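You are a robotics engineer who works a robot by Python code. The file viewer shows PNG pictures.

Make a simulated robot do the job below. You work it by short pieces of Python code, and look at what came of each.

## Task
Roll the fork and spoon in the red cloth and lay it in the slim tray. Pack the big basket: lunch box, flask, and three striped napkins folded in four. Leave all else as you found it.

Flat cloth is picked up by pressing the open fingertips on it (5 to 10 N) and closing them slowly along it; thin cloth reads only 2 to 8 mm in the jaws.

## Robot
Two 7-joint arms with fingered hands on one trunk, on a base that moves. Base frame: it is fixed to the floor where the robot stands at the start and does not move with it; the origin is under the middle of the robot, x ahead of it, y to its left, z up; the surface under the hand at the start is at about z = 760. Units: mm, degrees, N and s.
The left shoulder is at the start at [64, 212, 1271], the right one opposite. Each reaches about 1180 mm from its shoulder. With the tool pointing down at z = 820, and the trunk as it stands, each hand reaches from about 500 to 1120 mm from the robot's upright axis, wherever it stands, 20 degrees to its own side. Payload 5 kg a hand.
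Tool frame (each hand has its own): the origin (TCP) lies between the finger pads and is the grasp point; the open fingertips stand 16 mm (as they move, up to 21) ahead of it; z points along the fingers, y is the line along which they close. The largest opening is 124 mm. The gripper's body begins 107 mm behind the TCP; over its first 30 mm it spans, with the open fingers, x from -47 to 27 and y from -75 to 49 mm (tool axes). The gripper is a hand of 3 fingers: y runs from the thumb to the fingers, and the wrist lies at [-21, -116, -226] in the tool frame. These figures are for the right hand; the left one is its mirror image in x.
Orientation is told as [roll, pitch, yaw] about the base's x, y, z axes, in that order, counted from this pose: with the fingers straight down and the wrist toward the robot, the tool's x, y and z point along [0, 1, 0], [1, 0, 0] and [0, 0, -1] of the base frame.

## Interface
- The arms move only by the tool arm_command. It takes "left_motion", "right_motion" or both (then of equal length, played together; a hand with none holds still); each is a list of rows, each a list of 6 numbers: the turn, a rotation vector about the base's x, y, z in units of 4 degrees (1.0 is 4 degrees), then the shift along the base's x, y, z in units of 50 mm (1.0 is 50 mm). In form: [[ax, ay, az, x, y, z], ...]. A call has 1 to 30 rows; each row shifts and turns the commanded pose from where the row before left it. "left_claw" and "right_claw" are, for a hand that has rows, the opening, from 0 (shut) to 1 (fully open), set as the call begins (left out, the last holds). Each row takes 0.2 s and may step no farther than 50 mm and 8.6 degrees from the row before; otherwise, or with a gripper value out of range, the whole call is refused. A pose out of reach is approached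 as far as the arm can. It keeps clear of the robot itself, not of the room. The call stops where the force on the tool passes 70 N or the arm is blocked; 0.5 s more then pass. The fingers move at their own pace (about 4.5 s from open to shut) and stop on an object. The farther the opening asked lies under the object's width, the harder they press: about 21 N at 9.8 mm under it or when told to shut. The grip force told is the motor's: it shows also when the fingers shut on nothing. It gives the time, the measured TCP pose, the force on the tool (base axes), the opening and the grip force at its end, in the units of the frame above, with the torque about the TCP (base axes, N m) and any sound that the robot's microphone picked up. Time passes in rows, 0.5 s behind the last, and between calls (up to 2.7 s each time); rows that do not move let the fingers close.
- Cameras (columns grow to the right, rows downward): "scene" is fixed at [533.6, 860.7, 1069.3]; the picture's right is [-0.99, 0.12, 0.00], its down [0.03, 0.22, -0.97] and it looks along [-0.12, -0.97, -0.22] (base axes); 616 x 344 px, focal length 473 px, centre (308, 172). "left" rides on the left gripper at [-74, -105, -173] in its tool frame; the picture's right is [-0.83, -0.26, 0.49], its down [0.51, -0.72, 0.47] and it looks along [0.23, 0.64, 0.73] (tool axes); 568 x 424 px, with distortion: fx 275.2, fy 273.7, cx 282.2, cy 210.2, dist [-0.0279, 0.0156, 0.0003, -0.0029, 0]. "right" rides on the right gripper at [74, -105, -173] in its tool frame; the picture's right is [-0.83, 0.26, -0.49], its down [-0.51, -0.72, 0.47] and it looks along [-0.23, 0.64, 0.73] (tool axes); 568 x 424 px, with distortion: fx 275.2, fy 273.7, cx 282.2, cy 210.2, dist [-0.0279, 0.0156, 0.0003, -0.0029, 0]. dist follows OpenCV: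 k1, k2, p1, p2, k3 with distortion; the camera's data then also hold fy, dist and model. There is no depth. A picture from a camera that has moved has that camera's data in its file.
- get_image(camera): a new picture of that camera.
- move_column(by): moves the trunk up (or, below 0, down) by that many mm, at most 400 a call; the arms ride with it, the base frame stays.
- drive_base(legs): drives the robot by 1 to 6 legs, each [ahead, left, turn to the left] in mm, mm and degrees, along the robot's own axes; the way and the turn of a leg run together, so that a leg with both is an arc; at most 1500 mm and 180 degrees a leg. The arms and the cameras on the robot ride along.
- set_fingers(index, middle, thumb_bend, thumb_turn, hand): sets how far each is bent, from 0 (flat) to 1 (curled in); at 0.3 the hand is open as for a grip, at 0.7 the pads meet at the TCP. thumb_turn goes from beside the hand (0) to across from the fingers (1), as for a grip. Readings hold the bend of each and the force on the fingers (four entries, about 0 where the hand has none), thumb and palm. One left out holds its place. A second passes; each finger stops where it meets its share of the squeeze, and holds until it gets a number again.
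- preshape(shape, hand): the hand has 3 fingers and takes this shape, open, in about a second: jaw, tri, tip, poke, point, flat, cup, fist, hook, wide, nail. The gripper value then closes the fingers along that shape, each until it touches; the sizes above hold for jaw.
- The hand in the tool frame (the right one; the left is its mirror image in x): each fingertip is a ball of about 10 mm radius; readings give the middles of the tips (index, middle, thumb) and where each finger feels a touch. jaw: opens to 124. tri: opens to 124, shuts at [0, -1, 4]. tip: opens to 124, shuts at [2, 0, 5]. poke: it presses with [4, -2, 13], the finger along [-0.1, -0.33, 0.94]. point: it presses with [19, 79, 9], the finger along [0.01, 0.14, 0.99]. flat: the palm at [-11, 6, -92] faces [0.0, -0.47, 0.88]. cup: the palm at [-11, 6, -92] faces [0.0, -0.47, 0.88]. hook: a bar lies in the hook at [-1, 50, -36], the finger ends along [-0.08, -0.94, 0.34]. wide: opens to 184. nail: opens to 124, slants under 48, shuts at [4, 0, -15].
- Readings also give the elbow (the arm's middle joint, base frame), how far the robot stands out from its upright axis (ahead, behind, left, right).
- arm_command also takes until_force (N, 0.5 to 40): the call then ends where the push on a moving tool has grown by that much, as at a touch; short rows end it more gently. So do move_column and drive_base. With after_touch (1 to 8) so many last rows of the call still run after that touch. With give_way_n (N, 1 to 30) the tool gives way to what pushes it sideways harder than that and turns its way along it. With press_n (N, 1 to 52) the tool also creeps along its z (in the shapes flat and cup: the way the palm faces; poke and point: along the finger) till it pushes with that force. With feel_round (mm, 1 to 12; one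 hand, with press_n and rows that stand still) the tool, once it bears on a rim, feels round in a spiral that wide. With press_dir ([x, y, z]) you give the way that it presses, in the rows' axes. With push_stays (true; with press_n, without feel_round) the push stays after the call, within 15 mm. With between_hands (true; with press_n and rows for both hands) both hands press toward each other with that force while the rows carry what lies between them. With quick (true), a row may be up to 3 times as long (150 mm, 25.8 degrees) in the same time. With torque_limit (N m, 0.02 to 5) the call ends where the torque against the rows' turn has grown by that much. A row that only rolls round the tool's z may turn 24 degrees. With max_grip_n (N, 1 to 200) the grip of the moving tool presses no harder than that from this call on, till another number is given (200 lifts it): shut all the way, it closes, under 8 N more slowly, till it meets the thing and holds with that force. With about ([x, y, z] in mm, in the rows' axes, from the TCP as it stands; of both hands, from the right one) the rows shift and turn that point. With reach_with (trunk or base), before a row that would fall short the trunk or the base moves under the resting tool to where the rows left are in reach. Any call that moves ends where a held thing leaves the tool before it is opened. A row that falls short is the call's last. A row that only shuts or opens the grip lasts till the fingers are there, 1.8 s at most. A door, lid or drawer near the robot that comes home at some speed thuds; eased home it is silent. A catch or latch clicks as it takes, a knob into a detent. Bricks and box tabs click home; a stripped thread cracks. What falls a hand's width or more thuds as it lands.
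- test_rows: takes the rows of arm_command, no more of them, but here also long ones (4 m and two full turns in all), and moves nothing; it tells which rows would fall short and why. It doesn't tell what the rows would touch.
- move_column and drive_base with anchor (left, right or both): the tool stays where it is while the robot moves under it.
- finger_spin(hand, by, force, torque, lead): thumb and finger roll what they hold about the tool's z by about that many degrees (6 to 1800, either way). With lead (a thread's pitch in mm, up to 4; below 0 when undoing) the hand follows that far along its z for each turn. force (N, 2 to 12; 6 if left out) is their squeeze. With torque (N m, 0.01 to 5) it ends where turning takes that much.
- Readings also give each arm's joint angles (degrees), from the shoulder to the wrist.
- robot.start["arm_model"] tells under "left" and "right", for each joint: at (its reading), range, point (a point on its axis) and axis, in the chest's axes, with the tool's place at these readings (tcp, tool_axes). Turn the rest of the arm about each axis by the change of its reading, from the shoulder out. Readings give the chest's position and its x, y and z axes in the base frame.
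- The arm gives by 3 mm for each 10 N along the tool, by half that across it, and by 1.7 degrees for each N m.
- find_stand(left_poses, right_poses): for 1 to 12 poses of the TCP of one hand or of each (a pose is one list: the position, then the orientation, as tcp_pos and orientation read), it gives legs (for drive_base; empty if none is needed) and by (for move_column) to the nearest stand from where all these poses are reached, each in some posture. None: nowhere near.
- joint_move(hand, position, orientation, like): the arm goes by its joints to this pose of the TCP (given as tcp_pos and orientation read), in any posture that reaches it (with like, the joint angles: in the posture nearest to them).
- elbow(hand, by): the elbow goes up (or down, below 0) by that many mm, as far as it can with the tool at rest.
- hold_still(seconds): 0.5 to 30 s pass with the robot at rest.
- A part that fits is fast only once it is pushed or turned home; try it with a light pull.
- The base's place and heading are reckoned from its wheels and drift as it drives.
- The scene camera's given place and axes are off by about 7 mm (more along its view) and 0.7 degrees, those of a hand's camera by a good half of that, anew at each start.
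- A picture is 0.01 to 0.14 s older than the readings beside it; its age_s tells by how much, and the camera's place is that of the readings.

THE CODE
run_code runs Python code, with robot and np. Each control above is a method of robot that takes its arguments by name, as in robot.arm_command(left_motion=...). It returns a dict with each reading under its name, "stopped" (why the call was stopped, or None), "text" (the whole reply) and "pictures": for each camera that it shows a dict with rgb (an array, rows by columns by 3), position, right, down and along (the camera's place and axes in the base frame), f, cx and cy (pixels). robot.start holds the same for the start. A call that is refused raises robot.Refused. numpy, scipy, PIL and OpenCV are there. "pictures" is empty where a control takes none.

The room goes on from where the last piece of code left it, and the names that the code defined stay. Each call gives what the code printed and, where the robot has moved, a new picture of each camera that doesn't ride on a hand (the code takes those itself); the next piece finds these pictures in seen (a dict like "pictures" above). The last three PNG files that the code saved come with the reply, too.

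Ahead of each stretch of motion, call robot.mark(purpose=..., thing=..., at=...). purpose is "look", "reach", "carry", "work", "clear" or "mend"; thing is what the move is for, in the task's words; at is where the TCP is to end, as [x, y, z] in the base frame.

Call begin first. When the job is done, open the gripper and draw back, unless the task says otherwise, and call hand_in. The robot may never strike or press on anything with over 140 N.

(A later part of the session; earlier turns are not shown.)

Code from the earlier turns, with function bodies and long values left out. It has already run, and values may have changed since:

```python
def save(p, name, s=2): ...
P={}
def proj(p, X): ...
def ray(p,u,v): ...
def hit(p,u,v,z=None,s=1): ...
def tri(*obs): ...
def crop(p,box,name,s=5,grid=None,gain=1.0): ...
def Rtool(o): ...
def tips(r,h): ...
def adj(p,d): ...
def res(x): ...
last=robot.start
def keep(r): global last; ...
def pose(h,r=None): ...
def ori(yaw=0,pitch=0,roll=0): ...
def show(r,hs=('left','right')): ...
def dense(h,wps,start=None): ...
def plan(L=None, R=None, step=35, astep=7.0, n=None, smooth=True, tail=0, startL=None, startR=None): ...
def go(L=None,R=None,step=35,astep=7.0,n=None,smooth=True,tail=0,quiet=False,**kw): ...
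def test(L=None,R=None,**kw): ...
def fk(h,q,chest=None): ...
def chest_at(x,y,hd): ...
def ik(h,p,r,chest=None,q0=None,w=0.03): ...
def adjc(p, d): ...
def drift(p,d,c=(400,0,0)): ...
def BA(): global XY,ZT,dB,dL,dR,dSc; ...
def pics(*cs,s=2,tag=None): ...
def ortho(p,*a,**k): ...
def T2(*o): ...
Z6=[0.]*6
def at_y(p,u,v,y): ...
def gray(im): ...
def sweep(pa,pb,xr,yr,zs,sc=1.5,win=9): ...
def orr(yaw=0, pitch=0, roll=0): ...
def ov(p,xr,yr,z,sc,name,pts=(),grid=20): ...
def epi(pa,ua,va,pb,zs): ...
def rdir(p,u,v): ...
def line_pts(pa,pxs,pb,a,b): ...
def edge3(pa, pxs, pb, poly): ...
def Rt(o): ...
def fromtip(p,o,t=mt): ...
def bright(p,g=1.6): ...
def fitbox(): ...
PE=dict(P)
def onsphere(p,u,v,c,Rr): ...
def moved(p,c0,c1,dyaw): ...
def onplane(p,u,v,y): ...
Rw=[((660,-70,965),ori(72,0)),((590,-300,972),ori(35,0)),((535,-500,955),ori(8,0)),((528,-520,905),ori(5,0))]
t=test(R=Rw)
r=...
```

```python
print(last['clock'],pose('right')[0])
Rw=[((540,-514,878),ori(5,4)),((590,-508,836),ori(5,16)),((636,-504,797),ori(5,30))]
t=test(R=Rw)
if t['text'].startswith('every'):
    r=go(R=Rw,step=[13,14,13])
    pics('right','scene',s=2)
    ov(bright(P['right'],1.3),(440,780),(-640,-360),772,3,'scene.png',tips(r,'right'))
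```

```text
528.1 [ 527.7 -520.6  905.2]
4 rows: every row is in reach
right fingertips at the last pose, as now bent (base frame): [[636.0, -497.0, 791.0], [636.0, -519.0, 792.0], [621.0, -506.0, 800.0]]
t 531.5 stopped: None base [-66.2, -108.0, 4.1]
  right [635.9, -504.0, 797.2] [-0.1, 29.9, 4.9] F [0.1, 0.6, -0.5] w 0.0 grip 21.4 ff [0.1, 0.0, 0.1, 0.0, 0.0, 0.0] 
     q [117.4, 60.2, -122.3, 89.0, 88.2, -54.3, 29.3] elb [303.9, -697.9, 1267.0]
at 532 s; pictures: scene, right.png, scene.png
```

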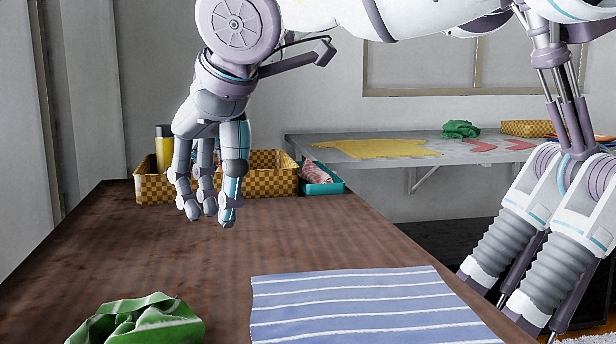

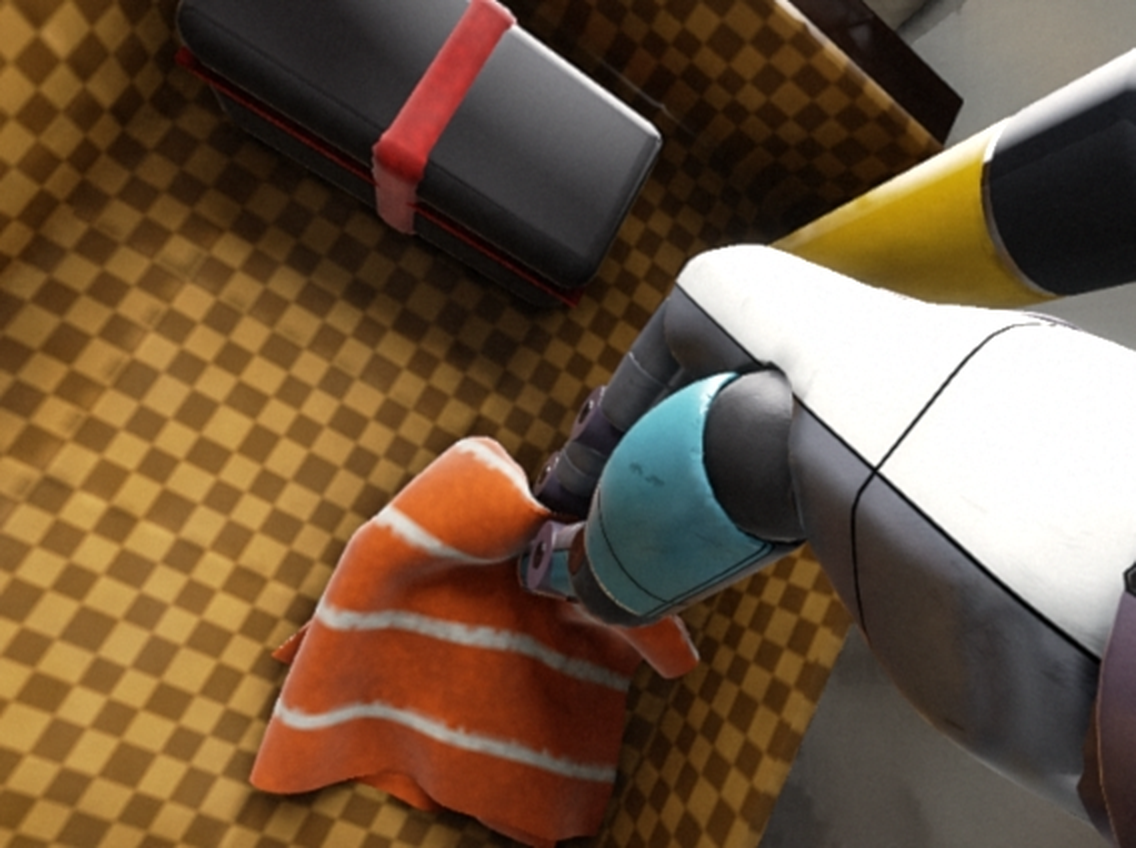

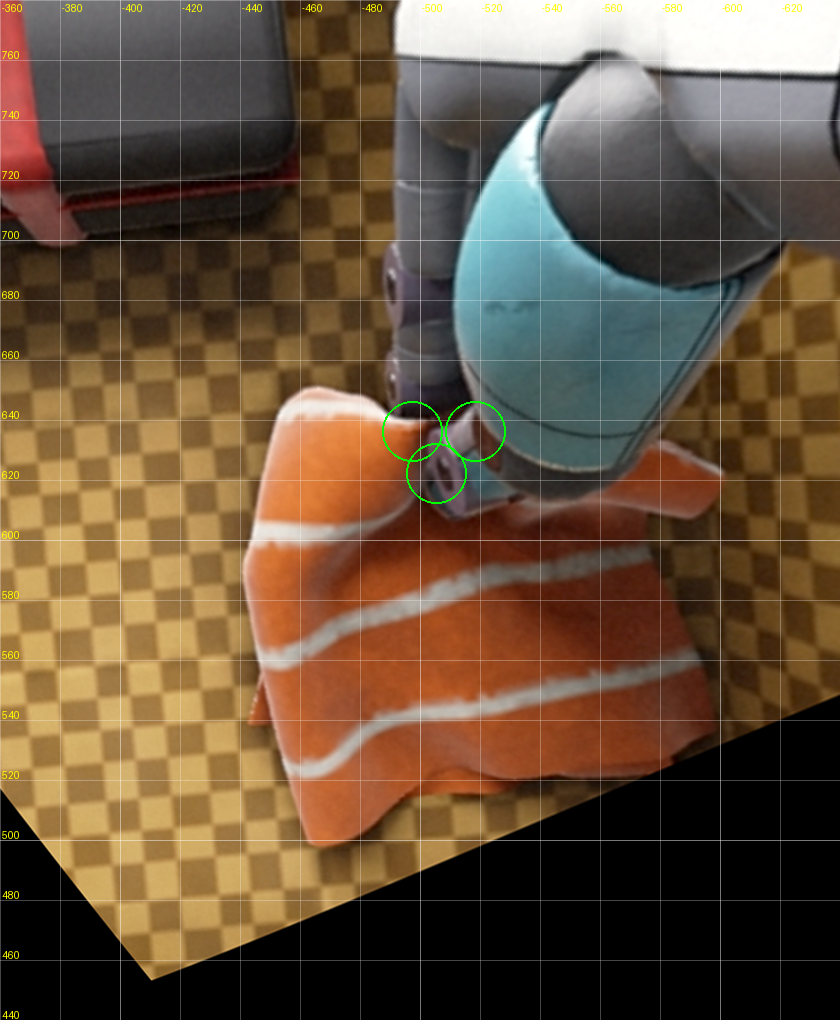

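```python
robot.mark(purpose='clear',thing='orange striped napkin in the big basket',at=[640,-495,900])
r=go(R=[((648,-503,796),ori(5,22))],n=5,right_claw=0.24,quiet=True)
r=go(R=[((661,-502,806),ori(5,14)),((660,-498,845),ori(5,8)),((630,-480,905),ori(5,3))],step=[7,16,24])
pics('right','scene',s=2)
ov(bright(P['right'],1.3),(440,780),(-640,-360),775,3,'scene.png')
```

```text
t 535.3 stopped: None base [-66.2, -108.0, 4.1]
  right [631.3, -480.4, 904.9] [0.1, 3.1, 5.0] F [-0.2, -0.2, 0.0] w 30.7 grip 0.1 ff [0.0, 0.0, 0.0, 0.0, 0.0, 0.1] 
     q [123.7, 75.9, -117.8, 112.9, 57.5, -46.8, 51.0] elb [193.1, -762.1, 1277.2]
at 535 s; pictures: scene, right.png, scene.png
```

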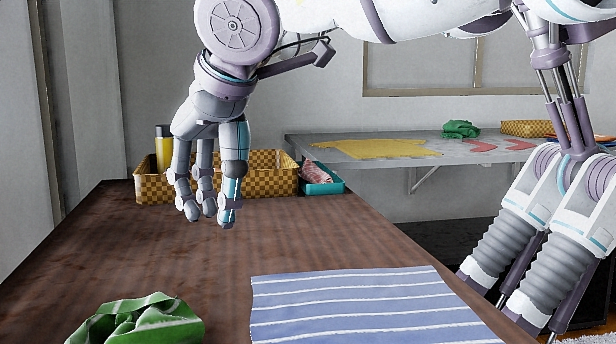

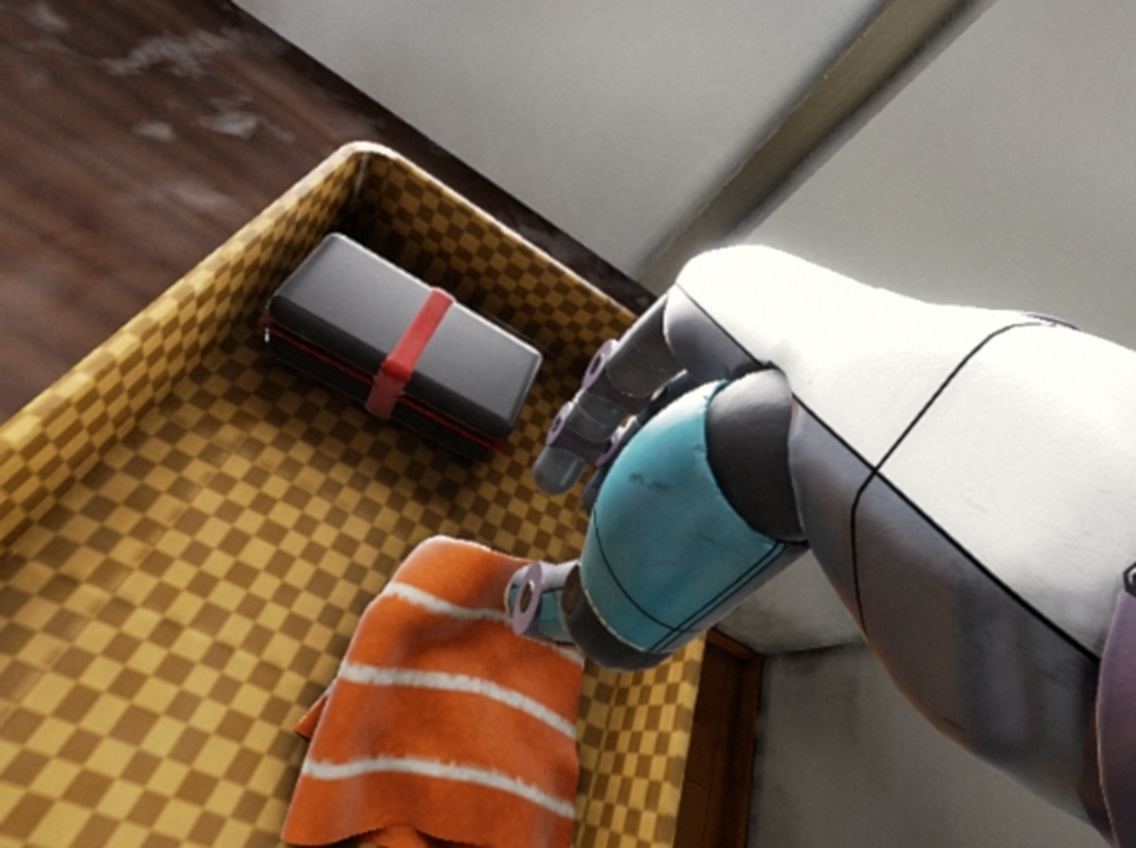

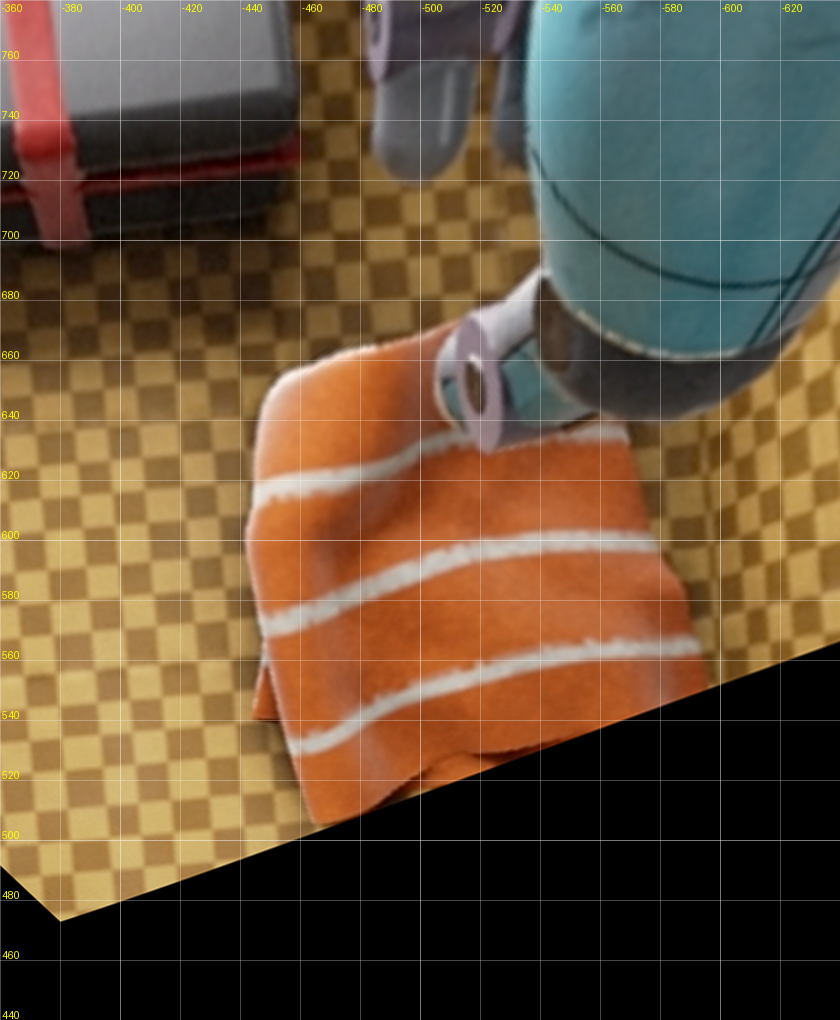

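```python
print(hit(PE['right'],154,482,763,2).round(),hit(PE['right'],0,600,763,2).round())
pics('left',s=0)
ov(P['left'],(220,600),(130,490),763,2.6,'a.png')
for h,p,o in [('right',(405,197,780),ori(2)),('right',(405,197,780),ori(12)),('right',(405,197,900),ori(2)),('left',(402,423,780),ori(2)),('left',(402,423,900),ori(2))]:
    print(h,p,ik(h,np.array(p,float),o))
Lw=[((560,330,905),ori(-42,0)),((480,400,895),ori(-18,0)),((400,423,860),ori(1,0))]
Rw=[((560,-390,935),ori(5,0)),((450,-60,925),ori(5,0)),((402,197,860),ori(2,0))]
t=test(Lw+[((402,423,780),ori(1,0))],Rw+[((405,197,780),ori(2,0))])
```

```text
[554. 168. 763.] [477. 165. 763.]
right (405, 197, 780) (array([  97.,   -3., -109.,  104.,   35.,  -94.,  117.]), 0.0, array([ 455., -225., 1113.]))
right (405, 197, 780) (array([  93.,    0., -106.,  106.,   29.,  -91.,  106.]), 0.0, array([ 451., -255., 1088.]))
right (405, 197, 900) (array([ 115.,   -5., -109.,  111.,   52.,  -92.,  124.]), 0.0, array([ 477., -206., 1262.]))
left (402, 423, 780) (array([ 78.,  93., -93., 120.,  31., -29.,  61.]), 0.0, array([ -47.,  583., 1261.]))
left (402, 423, 900) (array([ 93., 100., -92., 127.,  53., -38.,  42.]), 0.0, array([-104.,  576., 1288.]))
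22 rows: every row is in reach
left fingertips at the last pose, as now bent (base frame): [[427.0, 416.0, 776.0], [426.0, 440.0, 776.0], [375.0, 423.0, 778.0]]
right fingertips at the last pose, as now bent (base frame): [[428.0, 206.0, 775.0], [430.0, 182.0, 776.0], [378.0, 196.0, 777.0]]
at 535 s; pictures: scene, a.png
```

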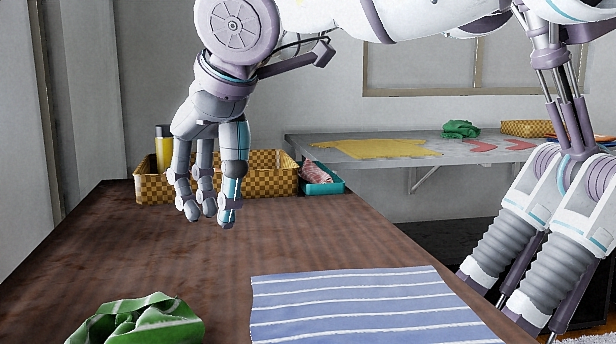

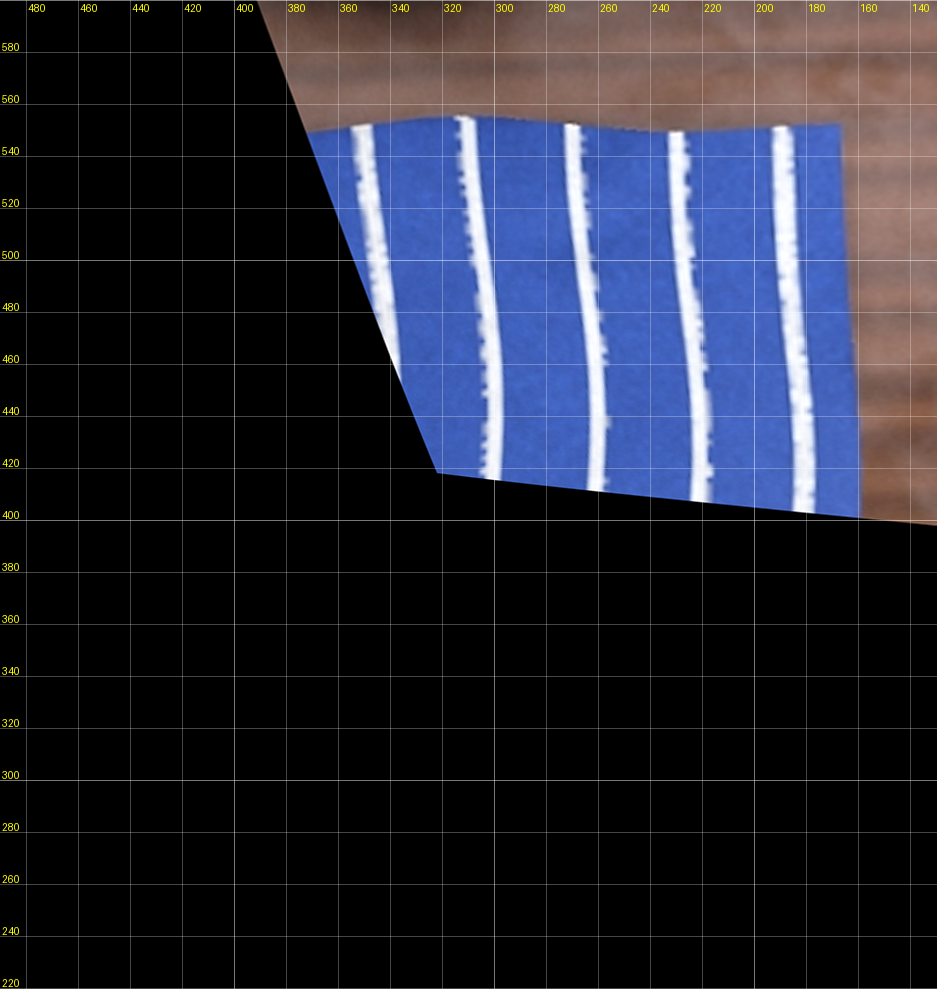

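```python
robot.mark(purpose='reach',thing='blue striped napkin: pinch its centre line',at=[403,310,860])
Lw=[((560,320,905),ori(-44,0)),((480,395,895),ori(-20,0)),((402,420,865),ori(0,0))]
Rw=[((560,-380,935),ori(5,0)),((450,-60,925),ori(5,0)),((404,195,865),ori(3,0))]
r=go(L=Lw,R=Rw,step=42,left_claw=0.52,right_claw=0.52)
pics('left','right','scene',s=0); PJ=dict(P)
ov(P['left'],(220,600),(130,490),763,2.6,'a.png')
ov(P['right'],(220,600),(130,490),763,2.6,'b.png')
save(P['left'],'c.png')
```

```text
t 540.1 stopped: None base [-66.3, -108.0, 4.1]
  left [401.0, 420.4, 865.7] [-0.1, -0.2, 0.1] F [0.1, -0.1, 0.6] w 63.2 grip 0.0 ff [0.1, 0.1, 0.1, 0.0, 0.0, 0.0] 
     q [109.2, 99.1, -111.0, 124.8, 50.4, -36.3, 40.1] elb [-100.9, 577.1, 1262.0]
  right [403.0, 195.5, 865.5] [-0.1, -0.2, 3.2] F [0.0, 0.3, -0.2] w 63.2 grip 0.0 ff [0.1, 0.1, 0.0, 0.0, 0.1, 0.0] 
     q [102.4, -2.4, -104.0, 109.7, 40.7, -98.5, 115.8] elb [469.0, -229.2, 1164.0]
at 540 s; pictures: scene, a.png, b.png, c.png
```

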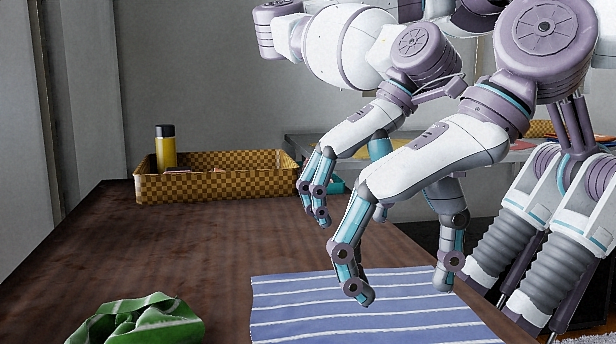

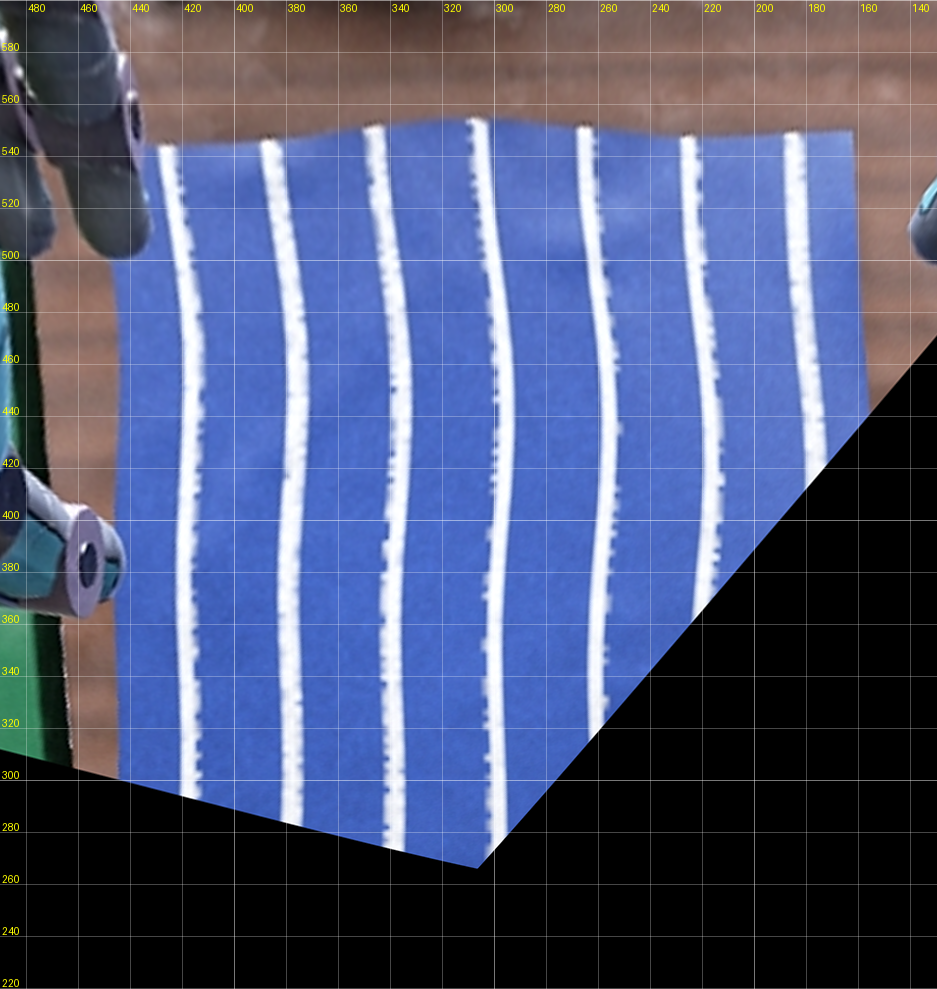

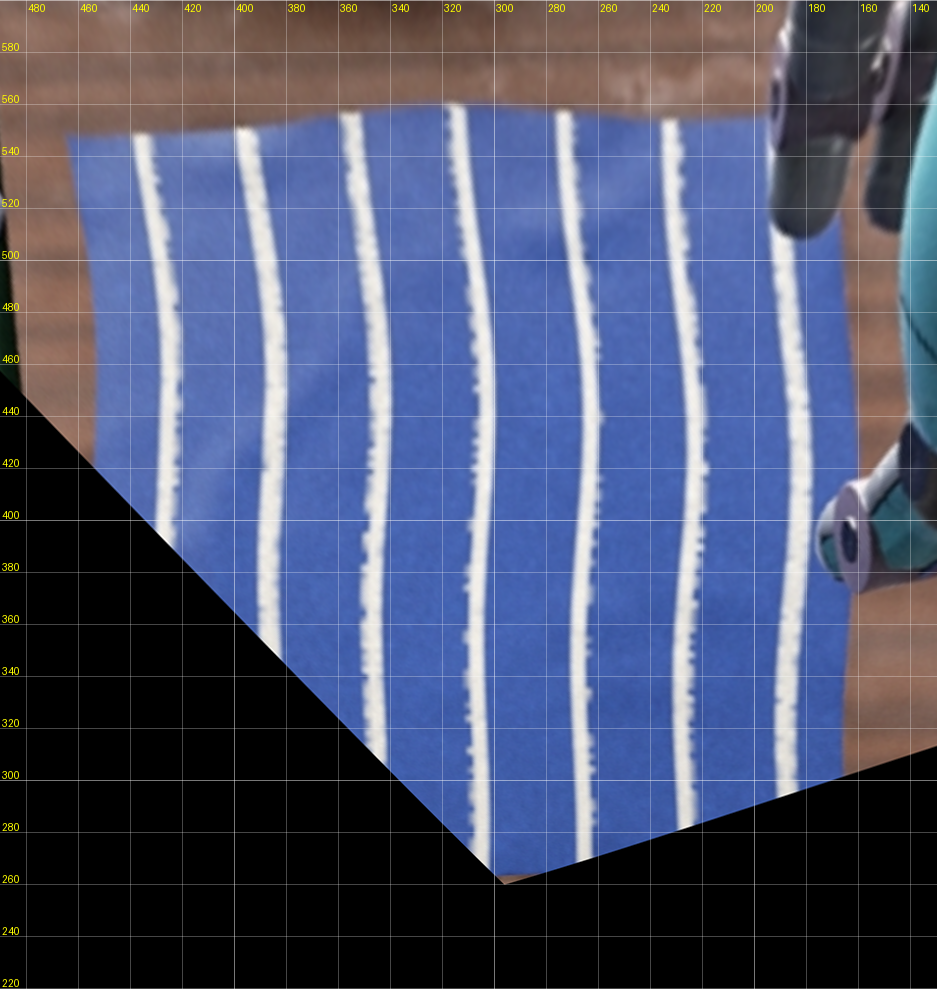

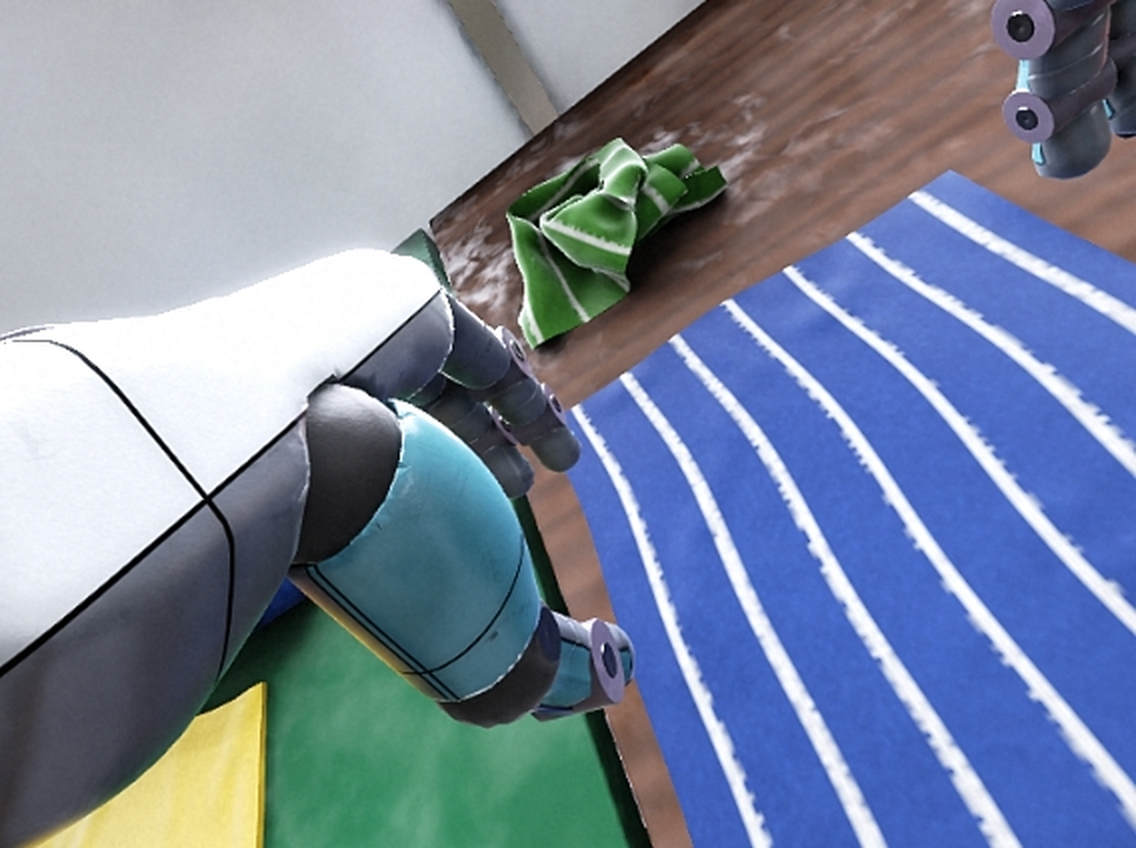

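```python
def lever(r,r0,h):
    R=Rtool(r[h+'_orientation']); F=np.array(r[h+'_contact_force'])-r0[h+'_contact_force']; T=np.array(r[h+'_ft_torque'])-r0[h+'_ft_torque']
    p=np.array([-T[1],T[0],0])/max(F[2],1e-3)*1000
    return np.round(R.T@p,0)[:2],round(F[2],1)
r0=go(L=[((398,410,788),ori(1,0.1))],R=[((408,196,786),ori(2,0.1))],step=16,quiet=True)
r=keep(robot.arm_command(left_motion=[[0,0,0,0,0,-0.05]]*2+[Z6]*3,right_motion=[[0,0,0,0,0,-0.05]]*2+[Z6]*3,press_n=8)); show(r)
for h in ('left','right'): print(h,lever(r,r0,h),tips(r,h).round(1).tolist())
```

```text
t 543.5 stopped: None base [-66.3, -108.0, 4.1]
  left [399.3, 408.4, 778.1] [-0.1, -0.4, 0.7] F [-0.4, 0.5, 7.5] w 62.9 grip 0.1 ff [5.1, 0.0, 0.1, 0.0, 0.3, 0.0] 
     q [105.2, 92.3, -119.6, 120.3, 29.5, -29.6, 60.4] elb [-48.9, 582.1, 1252.0]
  right [408.0, 196.2, 777.6] [0.0, -0.4, 1.8] F [0.2, 0.0, 10.5] w 64.2 grip 0.0 ff [1.0, 0.1, 0.0, 0.0, 0.0, 0.0] 
     q [91.0, -1.5, -105.0, 103.4, 29.4, -97.2, 112.4] elb [440.1, -238.9, 1075.1]
left (array([-9., 40.]), np.float64(7.0)) [[440.6, 401.7, 773.0], [441.1, 425.0, 772.8], [355.9, 407.4, 775.6]]
right (array([-10.,  32.]), np.float64(10.6)) [[449.9, 205.5, 773.1], [450.7, 182.0, 772.8], [364.9, 195.0, 774.2]]
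at 544 s; pictures: scene
```

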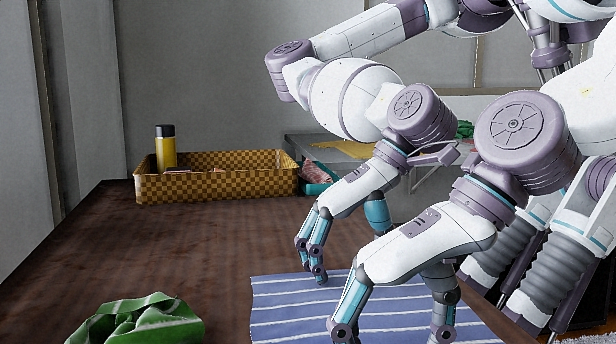

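```python
r=keep(robot.arm_command(left_motion=[[0,-1.4/4,0,0,0,0]]+[Z6]*2,right_motion=[[0,-0.7/4,0,0,0,0]]+[Z6]*2,press_n=9)); show(r)
for h in ('left','right'): print(h,lever(r,r0,h),tips(r,h).round(1).tolist())
```

```text
t 544.8 stopped: None base [-66.3, -108.0, 4.1]
  left [399.1, 407.5, 778.3] [0.1, -0.6, 0.9] F [1.0, 0.5, 10.9] w 65.0 grip 0.1 ff [0.0, 0.0, 0.0, 0.0, 8.8, 0.1] 
     q [105.0, 92.4, -119.5, 120.6, 28.6, -29.8, 61.2] elb [-50.1, 581.9, 1252.1]
  right [407.3, 196.1, 778.1] [0.1, -0.4, 1.9] F [1.0, 0.7, 9.5] w 64.5 grip 0.1 ff [0.1, 0.0, 0.0, 0.1, 2.0, 0.1] 
     q [91.0, -1.4, -105.0, 103.6, 29.3, -97.1, 112.4] elb [439.9, -240.0, 1075.1]
left (array([  4., -48.]), np.float64(10.4)) [[441.1, 399.0, 773.7], [440.9, 424.3, 773.2], [356.1, 407.7, 773.9]]
right (array([ -7., -22.]), np.float64(9.6)) [[449.1, 205.5, 773.6], [450.0, 182.0, 773.3], [364.7, 195.3, 774.5]]
at 545 s; pictures: scene
```

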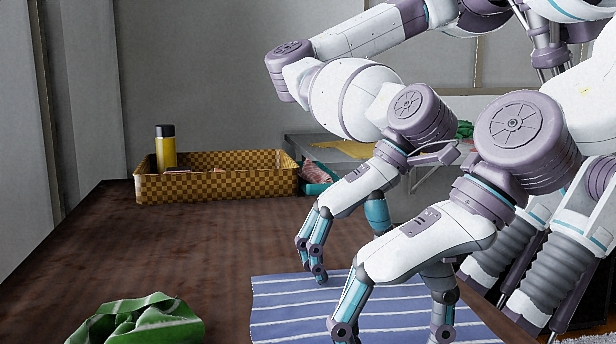

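```python
robot.mark(purpose='work',thing='blue striped napkin: first fold',at=[403,303,780])
r=keep(robot.arm_command(left_motion=[[0,0.9/4,0,0,0,0]]+[Z6]*12,right_motion=[[0,0.45/4,0,0,0,0]]+[Z6]*12,press_n=9,left_claw=0,right_claw=0)); show(r)
pics('left','right','scene',s=0)
ov(P['left'],(240,580),(130,490),763,2.8,'a.png',tips(r,'left'))
ov(P['right'],(240,580),(130,490),763,2.8,'b.png',tips(r,'right'))
crop(P['scene'],(240,220,520,344),'c.png',4)
```

```text
t 547.9 stopped: None base [-66.4, -108.0, 4.1]
  left [398.5, 407.5, 779.8] [-0.1, -0.2, 0.7] F [-2.1, -0.1, 9.1] w 0.0 grip 17.7 ff [0.1, 0.1, 0.0, 0.1, 2.1, 0.0] 
     q [104.9, 92.4, -119.0, 120.4, 30.4, -29.9, 59.6] elb [-48.8, 582.0, 1252.8]
  right [404.9, 196.8, 778.9] [0.5, 0.3, 2.0] F [-4.3, 0.2, 12.0] w 0.0 grip 0.0 ff [0.0, 0.0, 0.0, 0.0, 10.6, 0.0] 
     q [90.8, -1.1, -104.5, 103.7, 29.7, -96.7, 112.0] elb [440.0, -241.8, 1072.9]
at 548 s; pictures: scene, a.png, b.png, c.png
```

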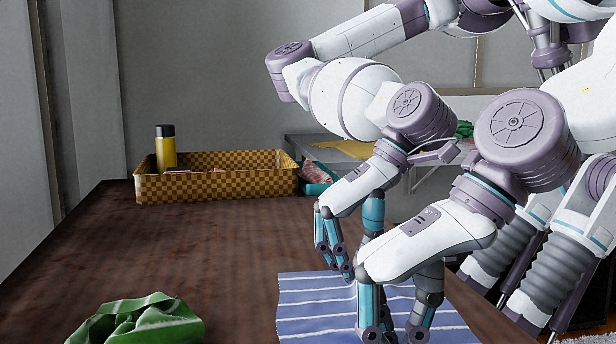

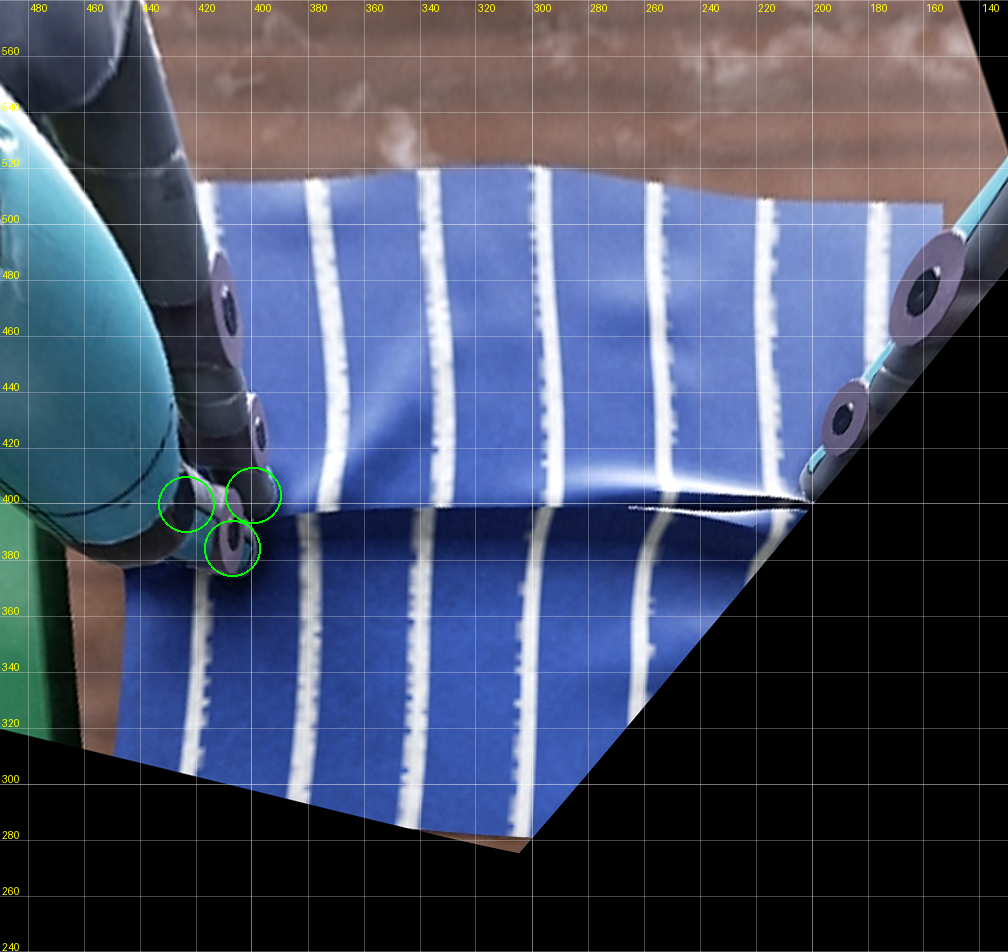

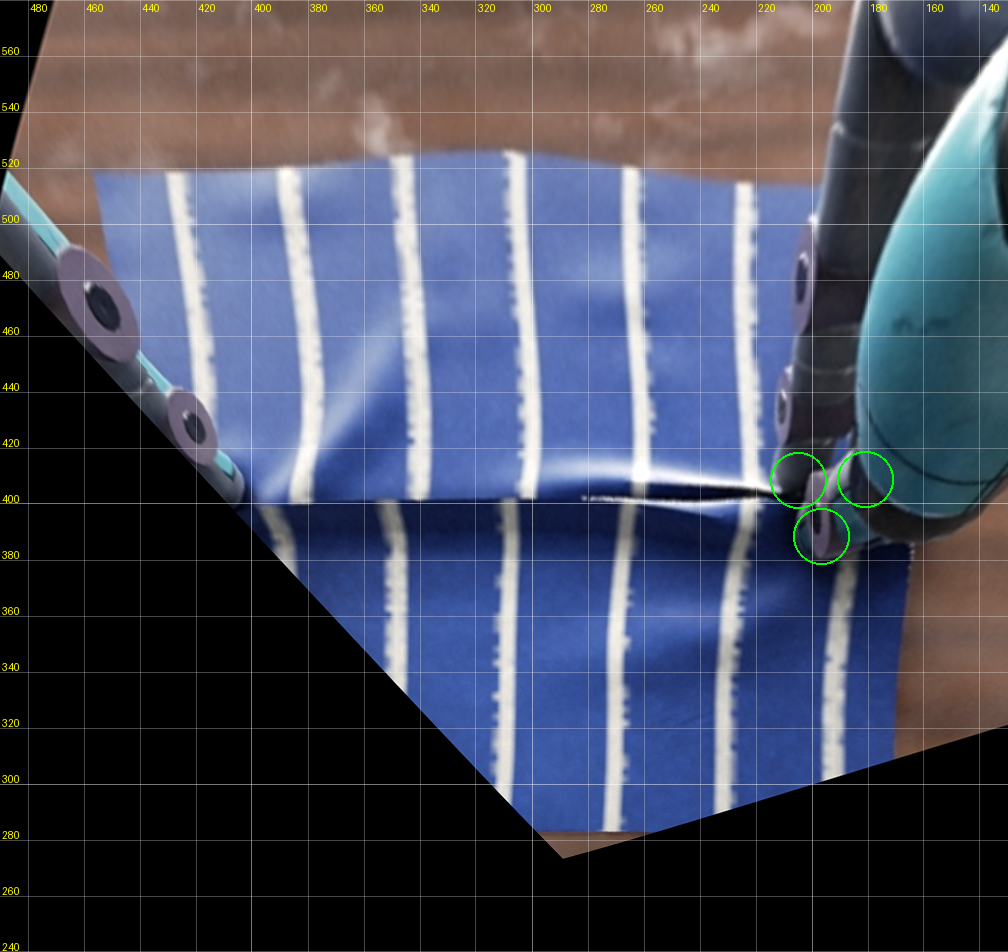

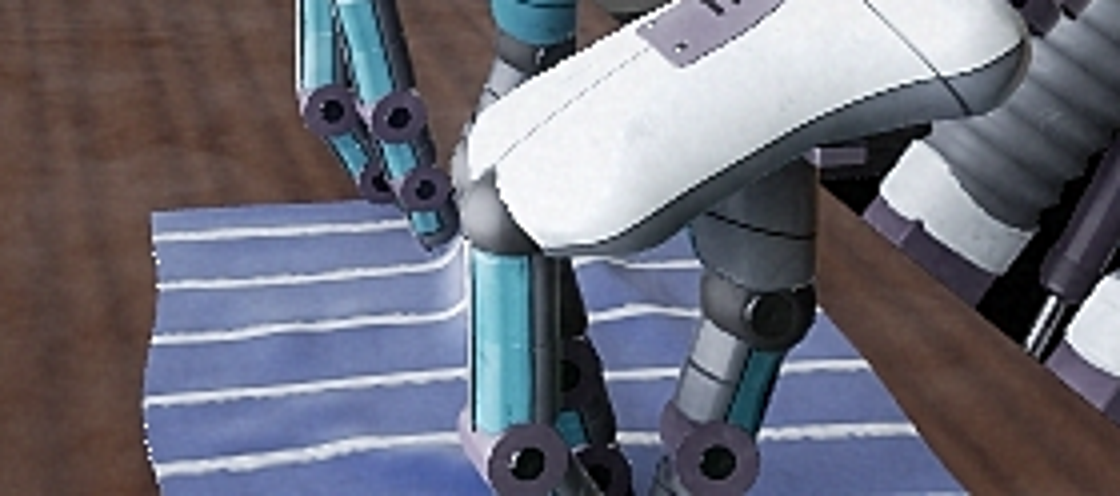

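```python
r=go(L=[((399,406,815),ori(1,0))],R=[((406,198,814),ori(2,0))],step=10,tail=1)
pics('left','right','scene',s=2)
crop(P['scene'],(240,220,520,344),'scene.png',4)
```

```text
t 551.0 stopped: None base [-66.3, -108.0, 4.1]
  left [399.2, 407.3, 809.6] [-0.1, -0.3, 1.3] F [0.0, -0.5, 0.5] w 0.0 grip 20.8 ff [0.1, 0.0, 0.0, 0.1, 0.0, 0.1] 
     q [105.3, 94.9, -115.4, 123.1, 36.0, -32.7, 54.6] elb [-69.2, 581.0, 1257.1]
  right [409.7, 197.3, 808.6] [-0.5, -0.2, 1.8] F [0.3, 1.2, -0.6] w 0.0 grip 21.1 ff [0.0, 0.1, 0.0, 0.0, 0.1, 0.1] 
     q [92.8, -1.5, -102.7, 105.3, 31.7, -99.6, 111.3] elb [446.1, -237.9, 1089.0]
at 551 s; pictures: scene, left.png, right.png, scene.png
```

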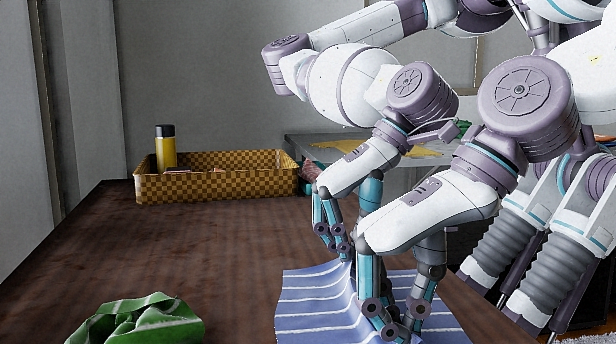

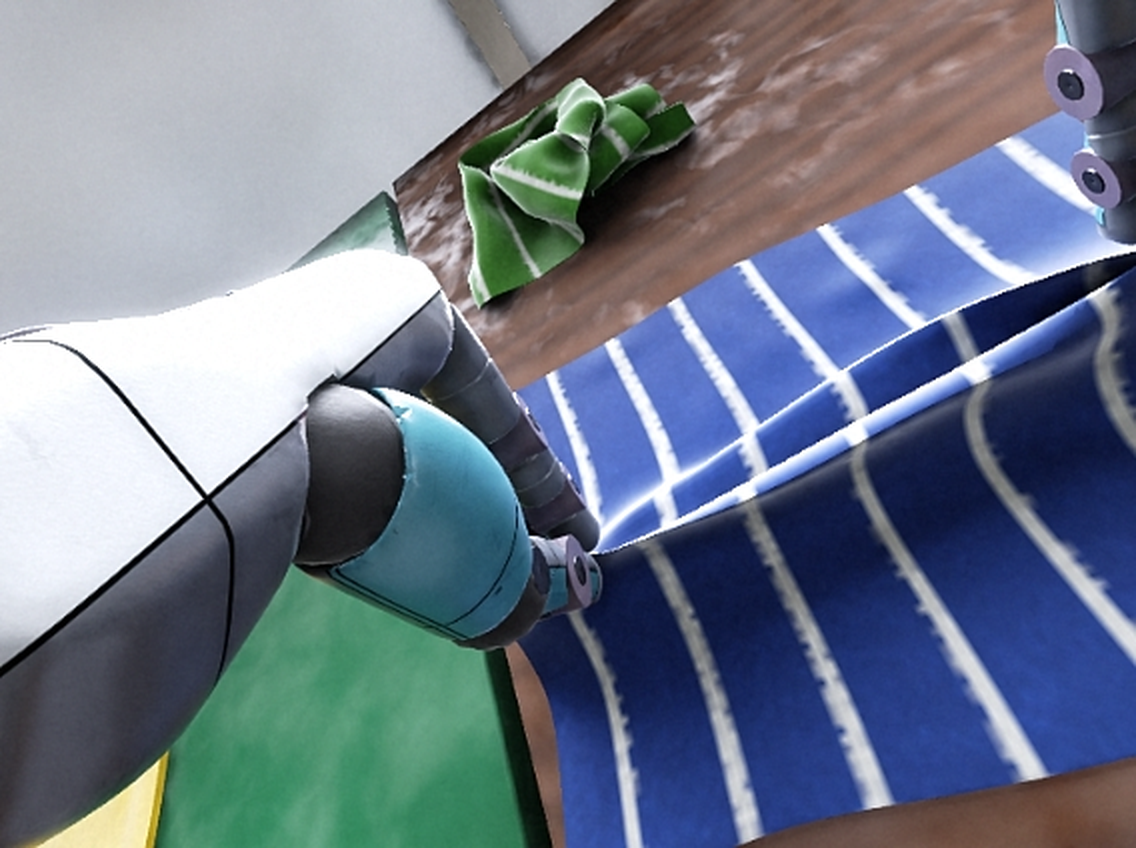

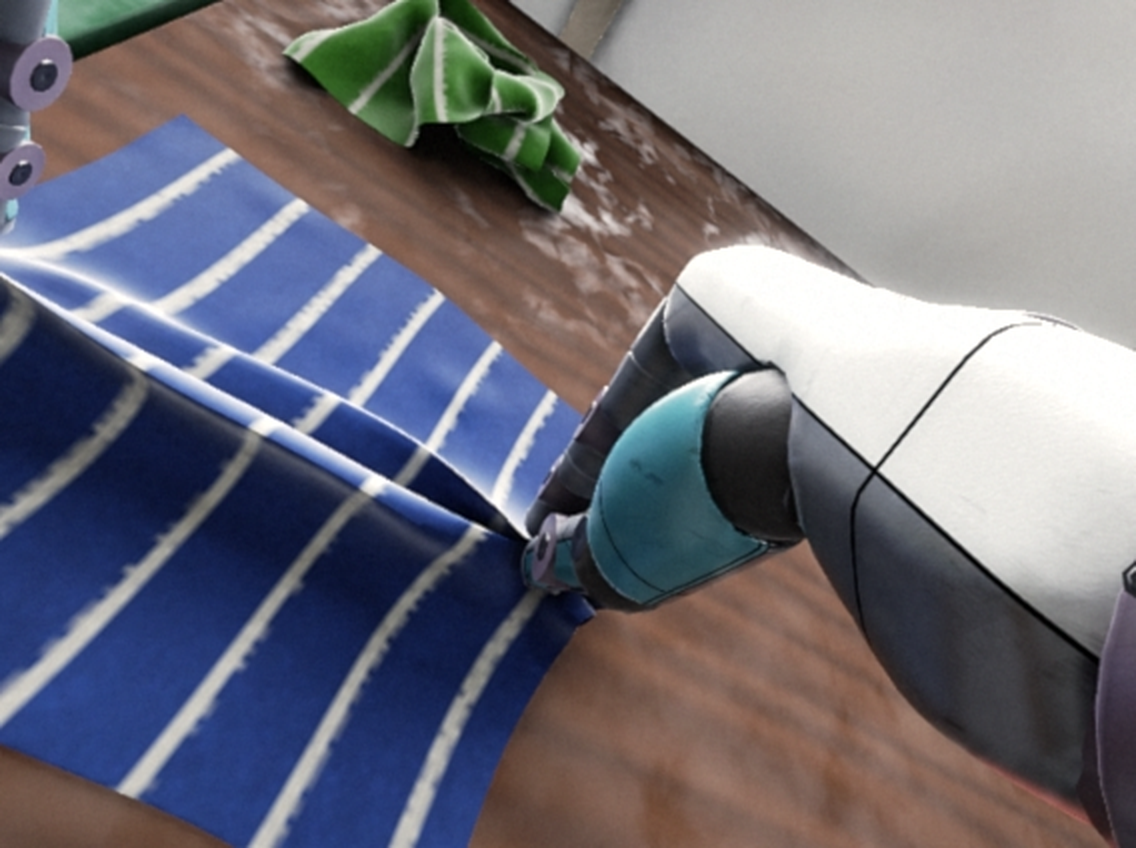

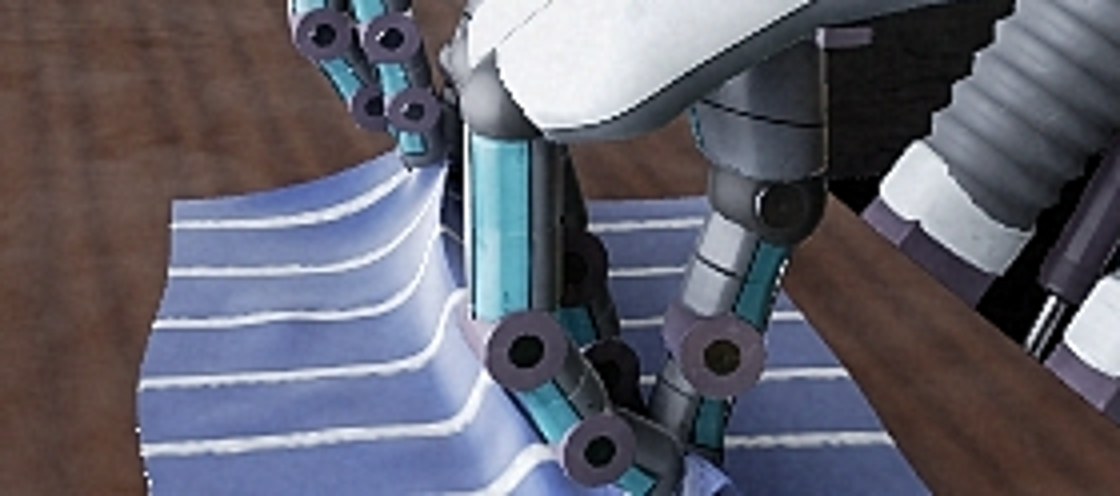

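```python
r=go(L=[((400,405,860),ori(1,0)),((404,400,908),ori(1,0))],R=[((409,199,859),ori(2,0)),((413,194,907),ori(2,0))],step=13,tail=1)
pics('left','right','scene',s=2)
crop(P['scene'],(240,170,520,344),'scene.png',4)
```

```text
t 553.4 stopped: None base [-66.3, -108.0, 4.1]
  left [403.4, 400.2, 907.9] [0.1, 0.2, 0.8] F [0.2, -0.4, 0.3] w 0.0 grip 20.6 ff [0.0, 0.1, 0.1, 0.0, 0.1, 0.1] 
     q [108.3, 99.7, -104.6, 128.9, 53.4, -42.5, 40.8] elb [-104.1, 576.0, 1267.0]
  right [411.9, 194.0, 907.0] [-0.2, -0.3, 1.9] F [-0.1, 0.2, -0.2] w 0.0 grip 21.3 ff [0.0, 0.0, 0.1, 0.0, 0.0, 0.1] 
     q [98.1, -1.0, -95.3, 110.8, 38.2, -105.8, 109.3] elb [463.0, -240.9, 1134.1]
at 554 s; pictures: scene, left.png, right.png, scene.png
```

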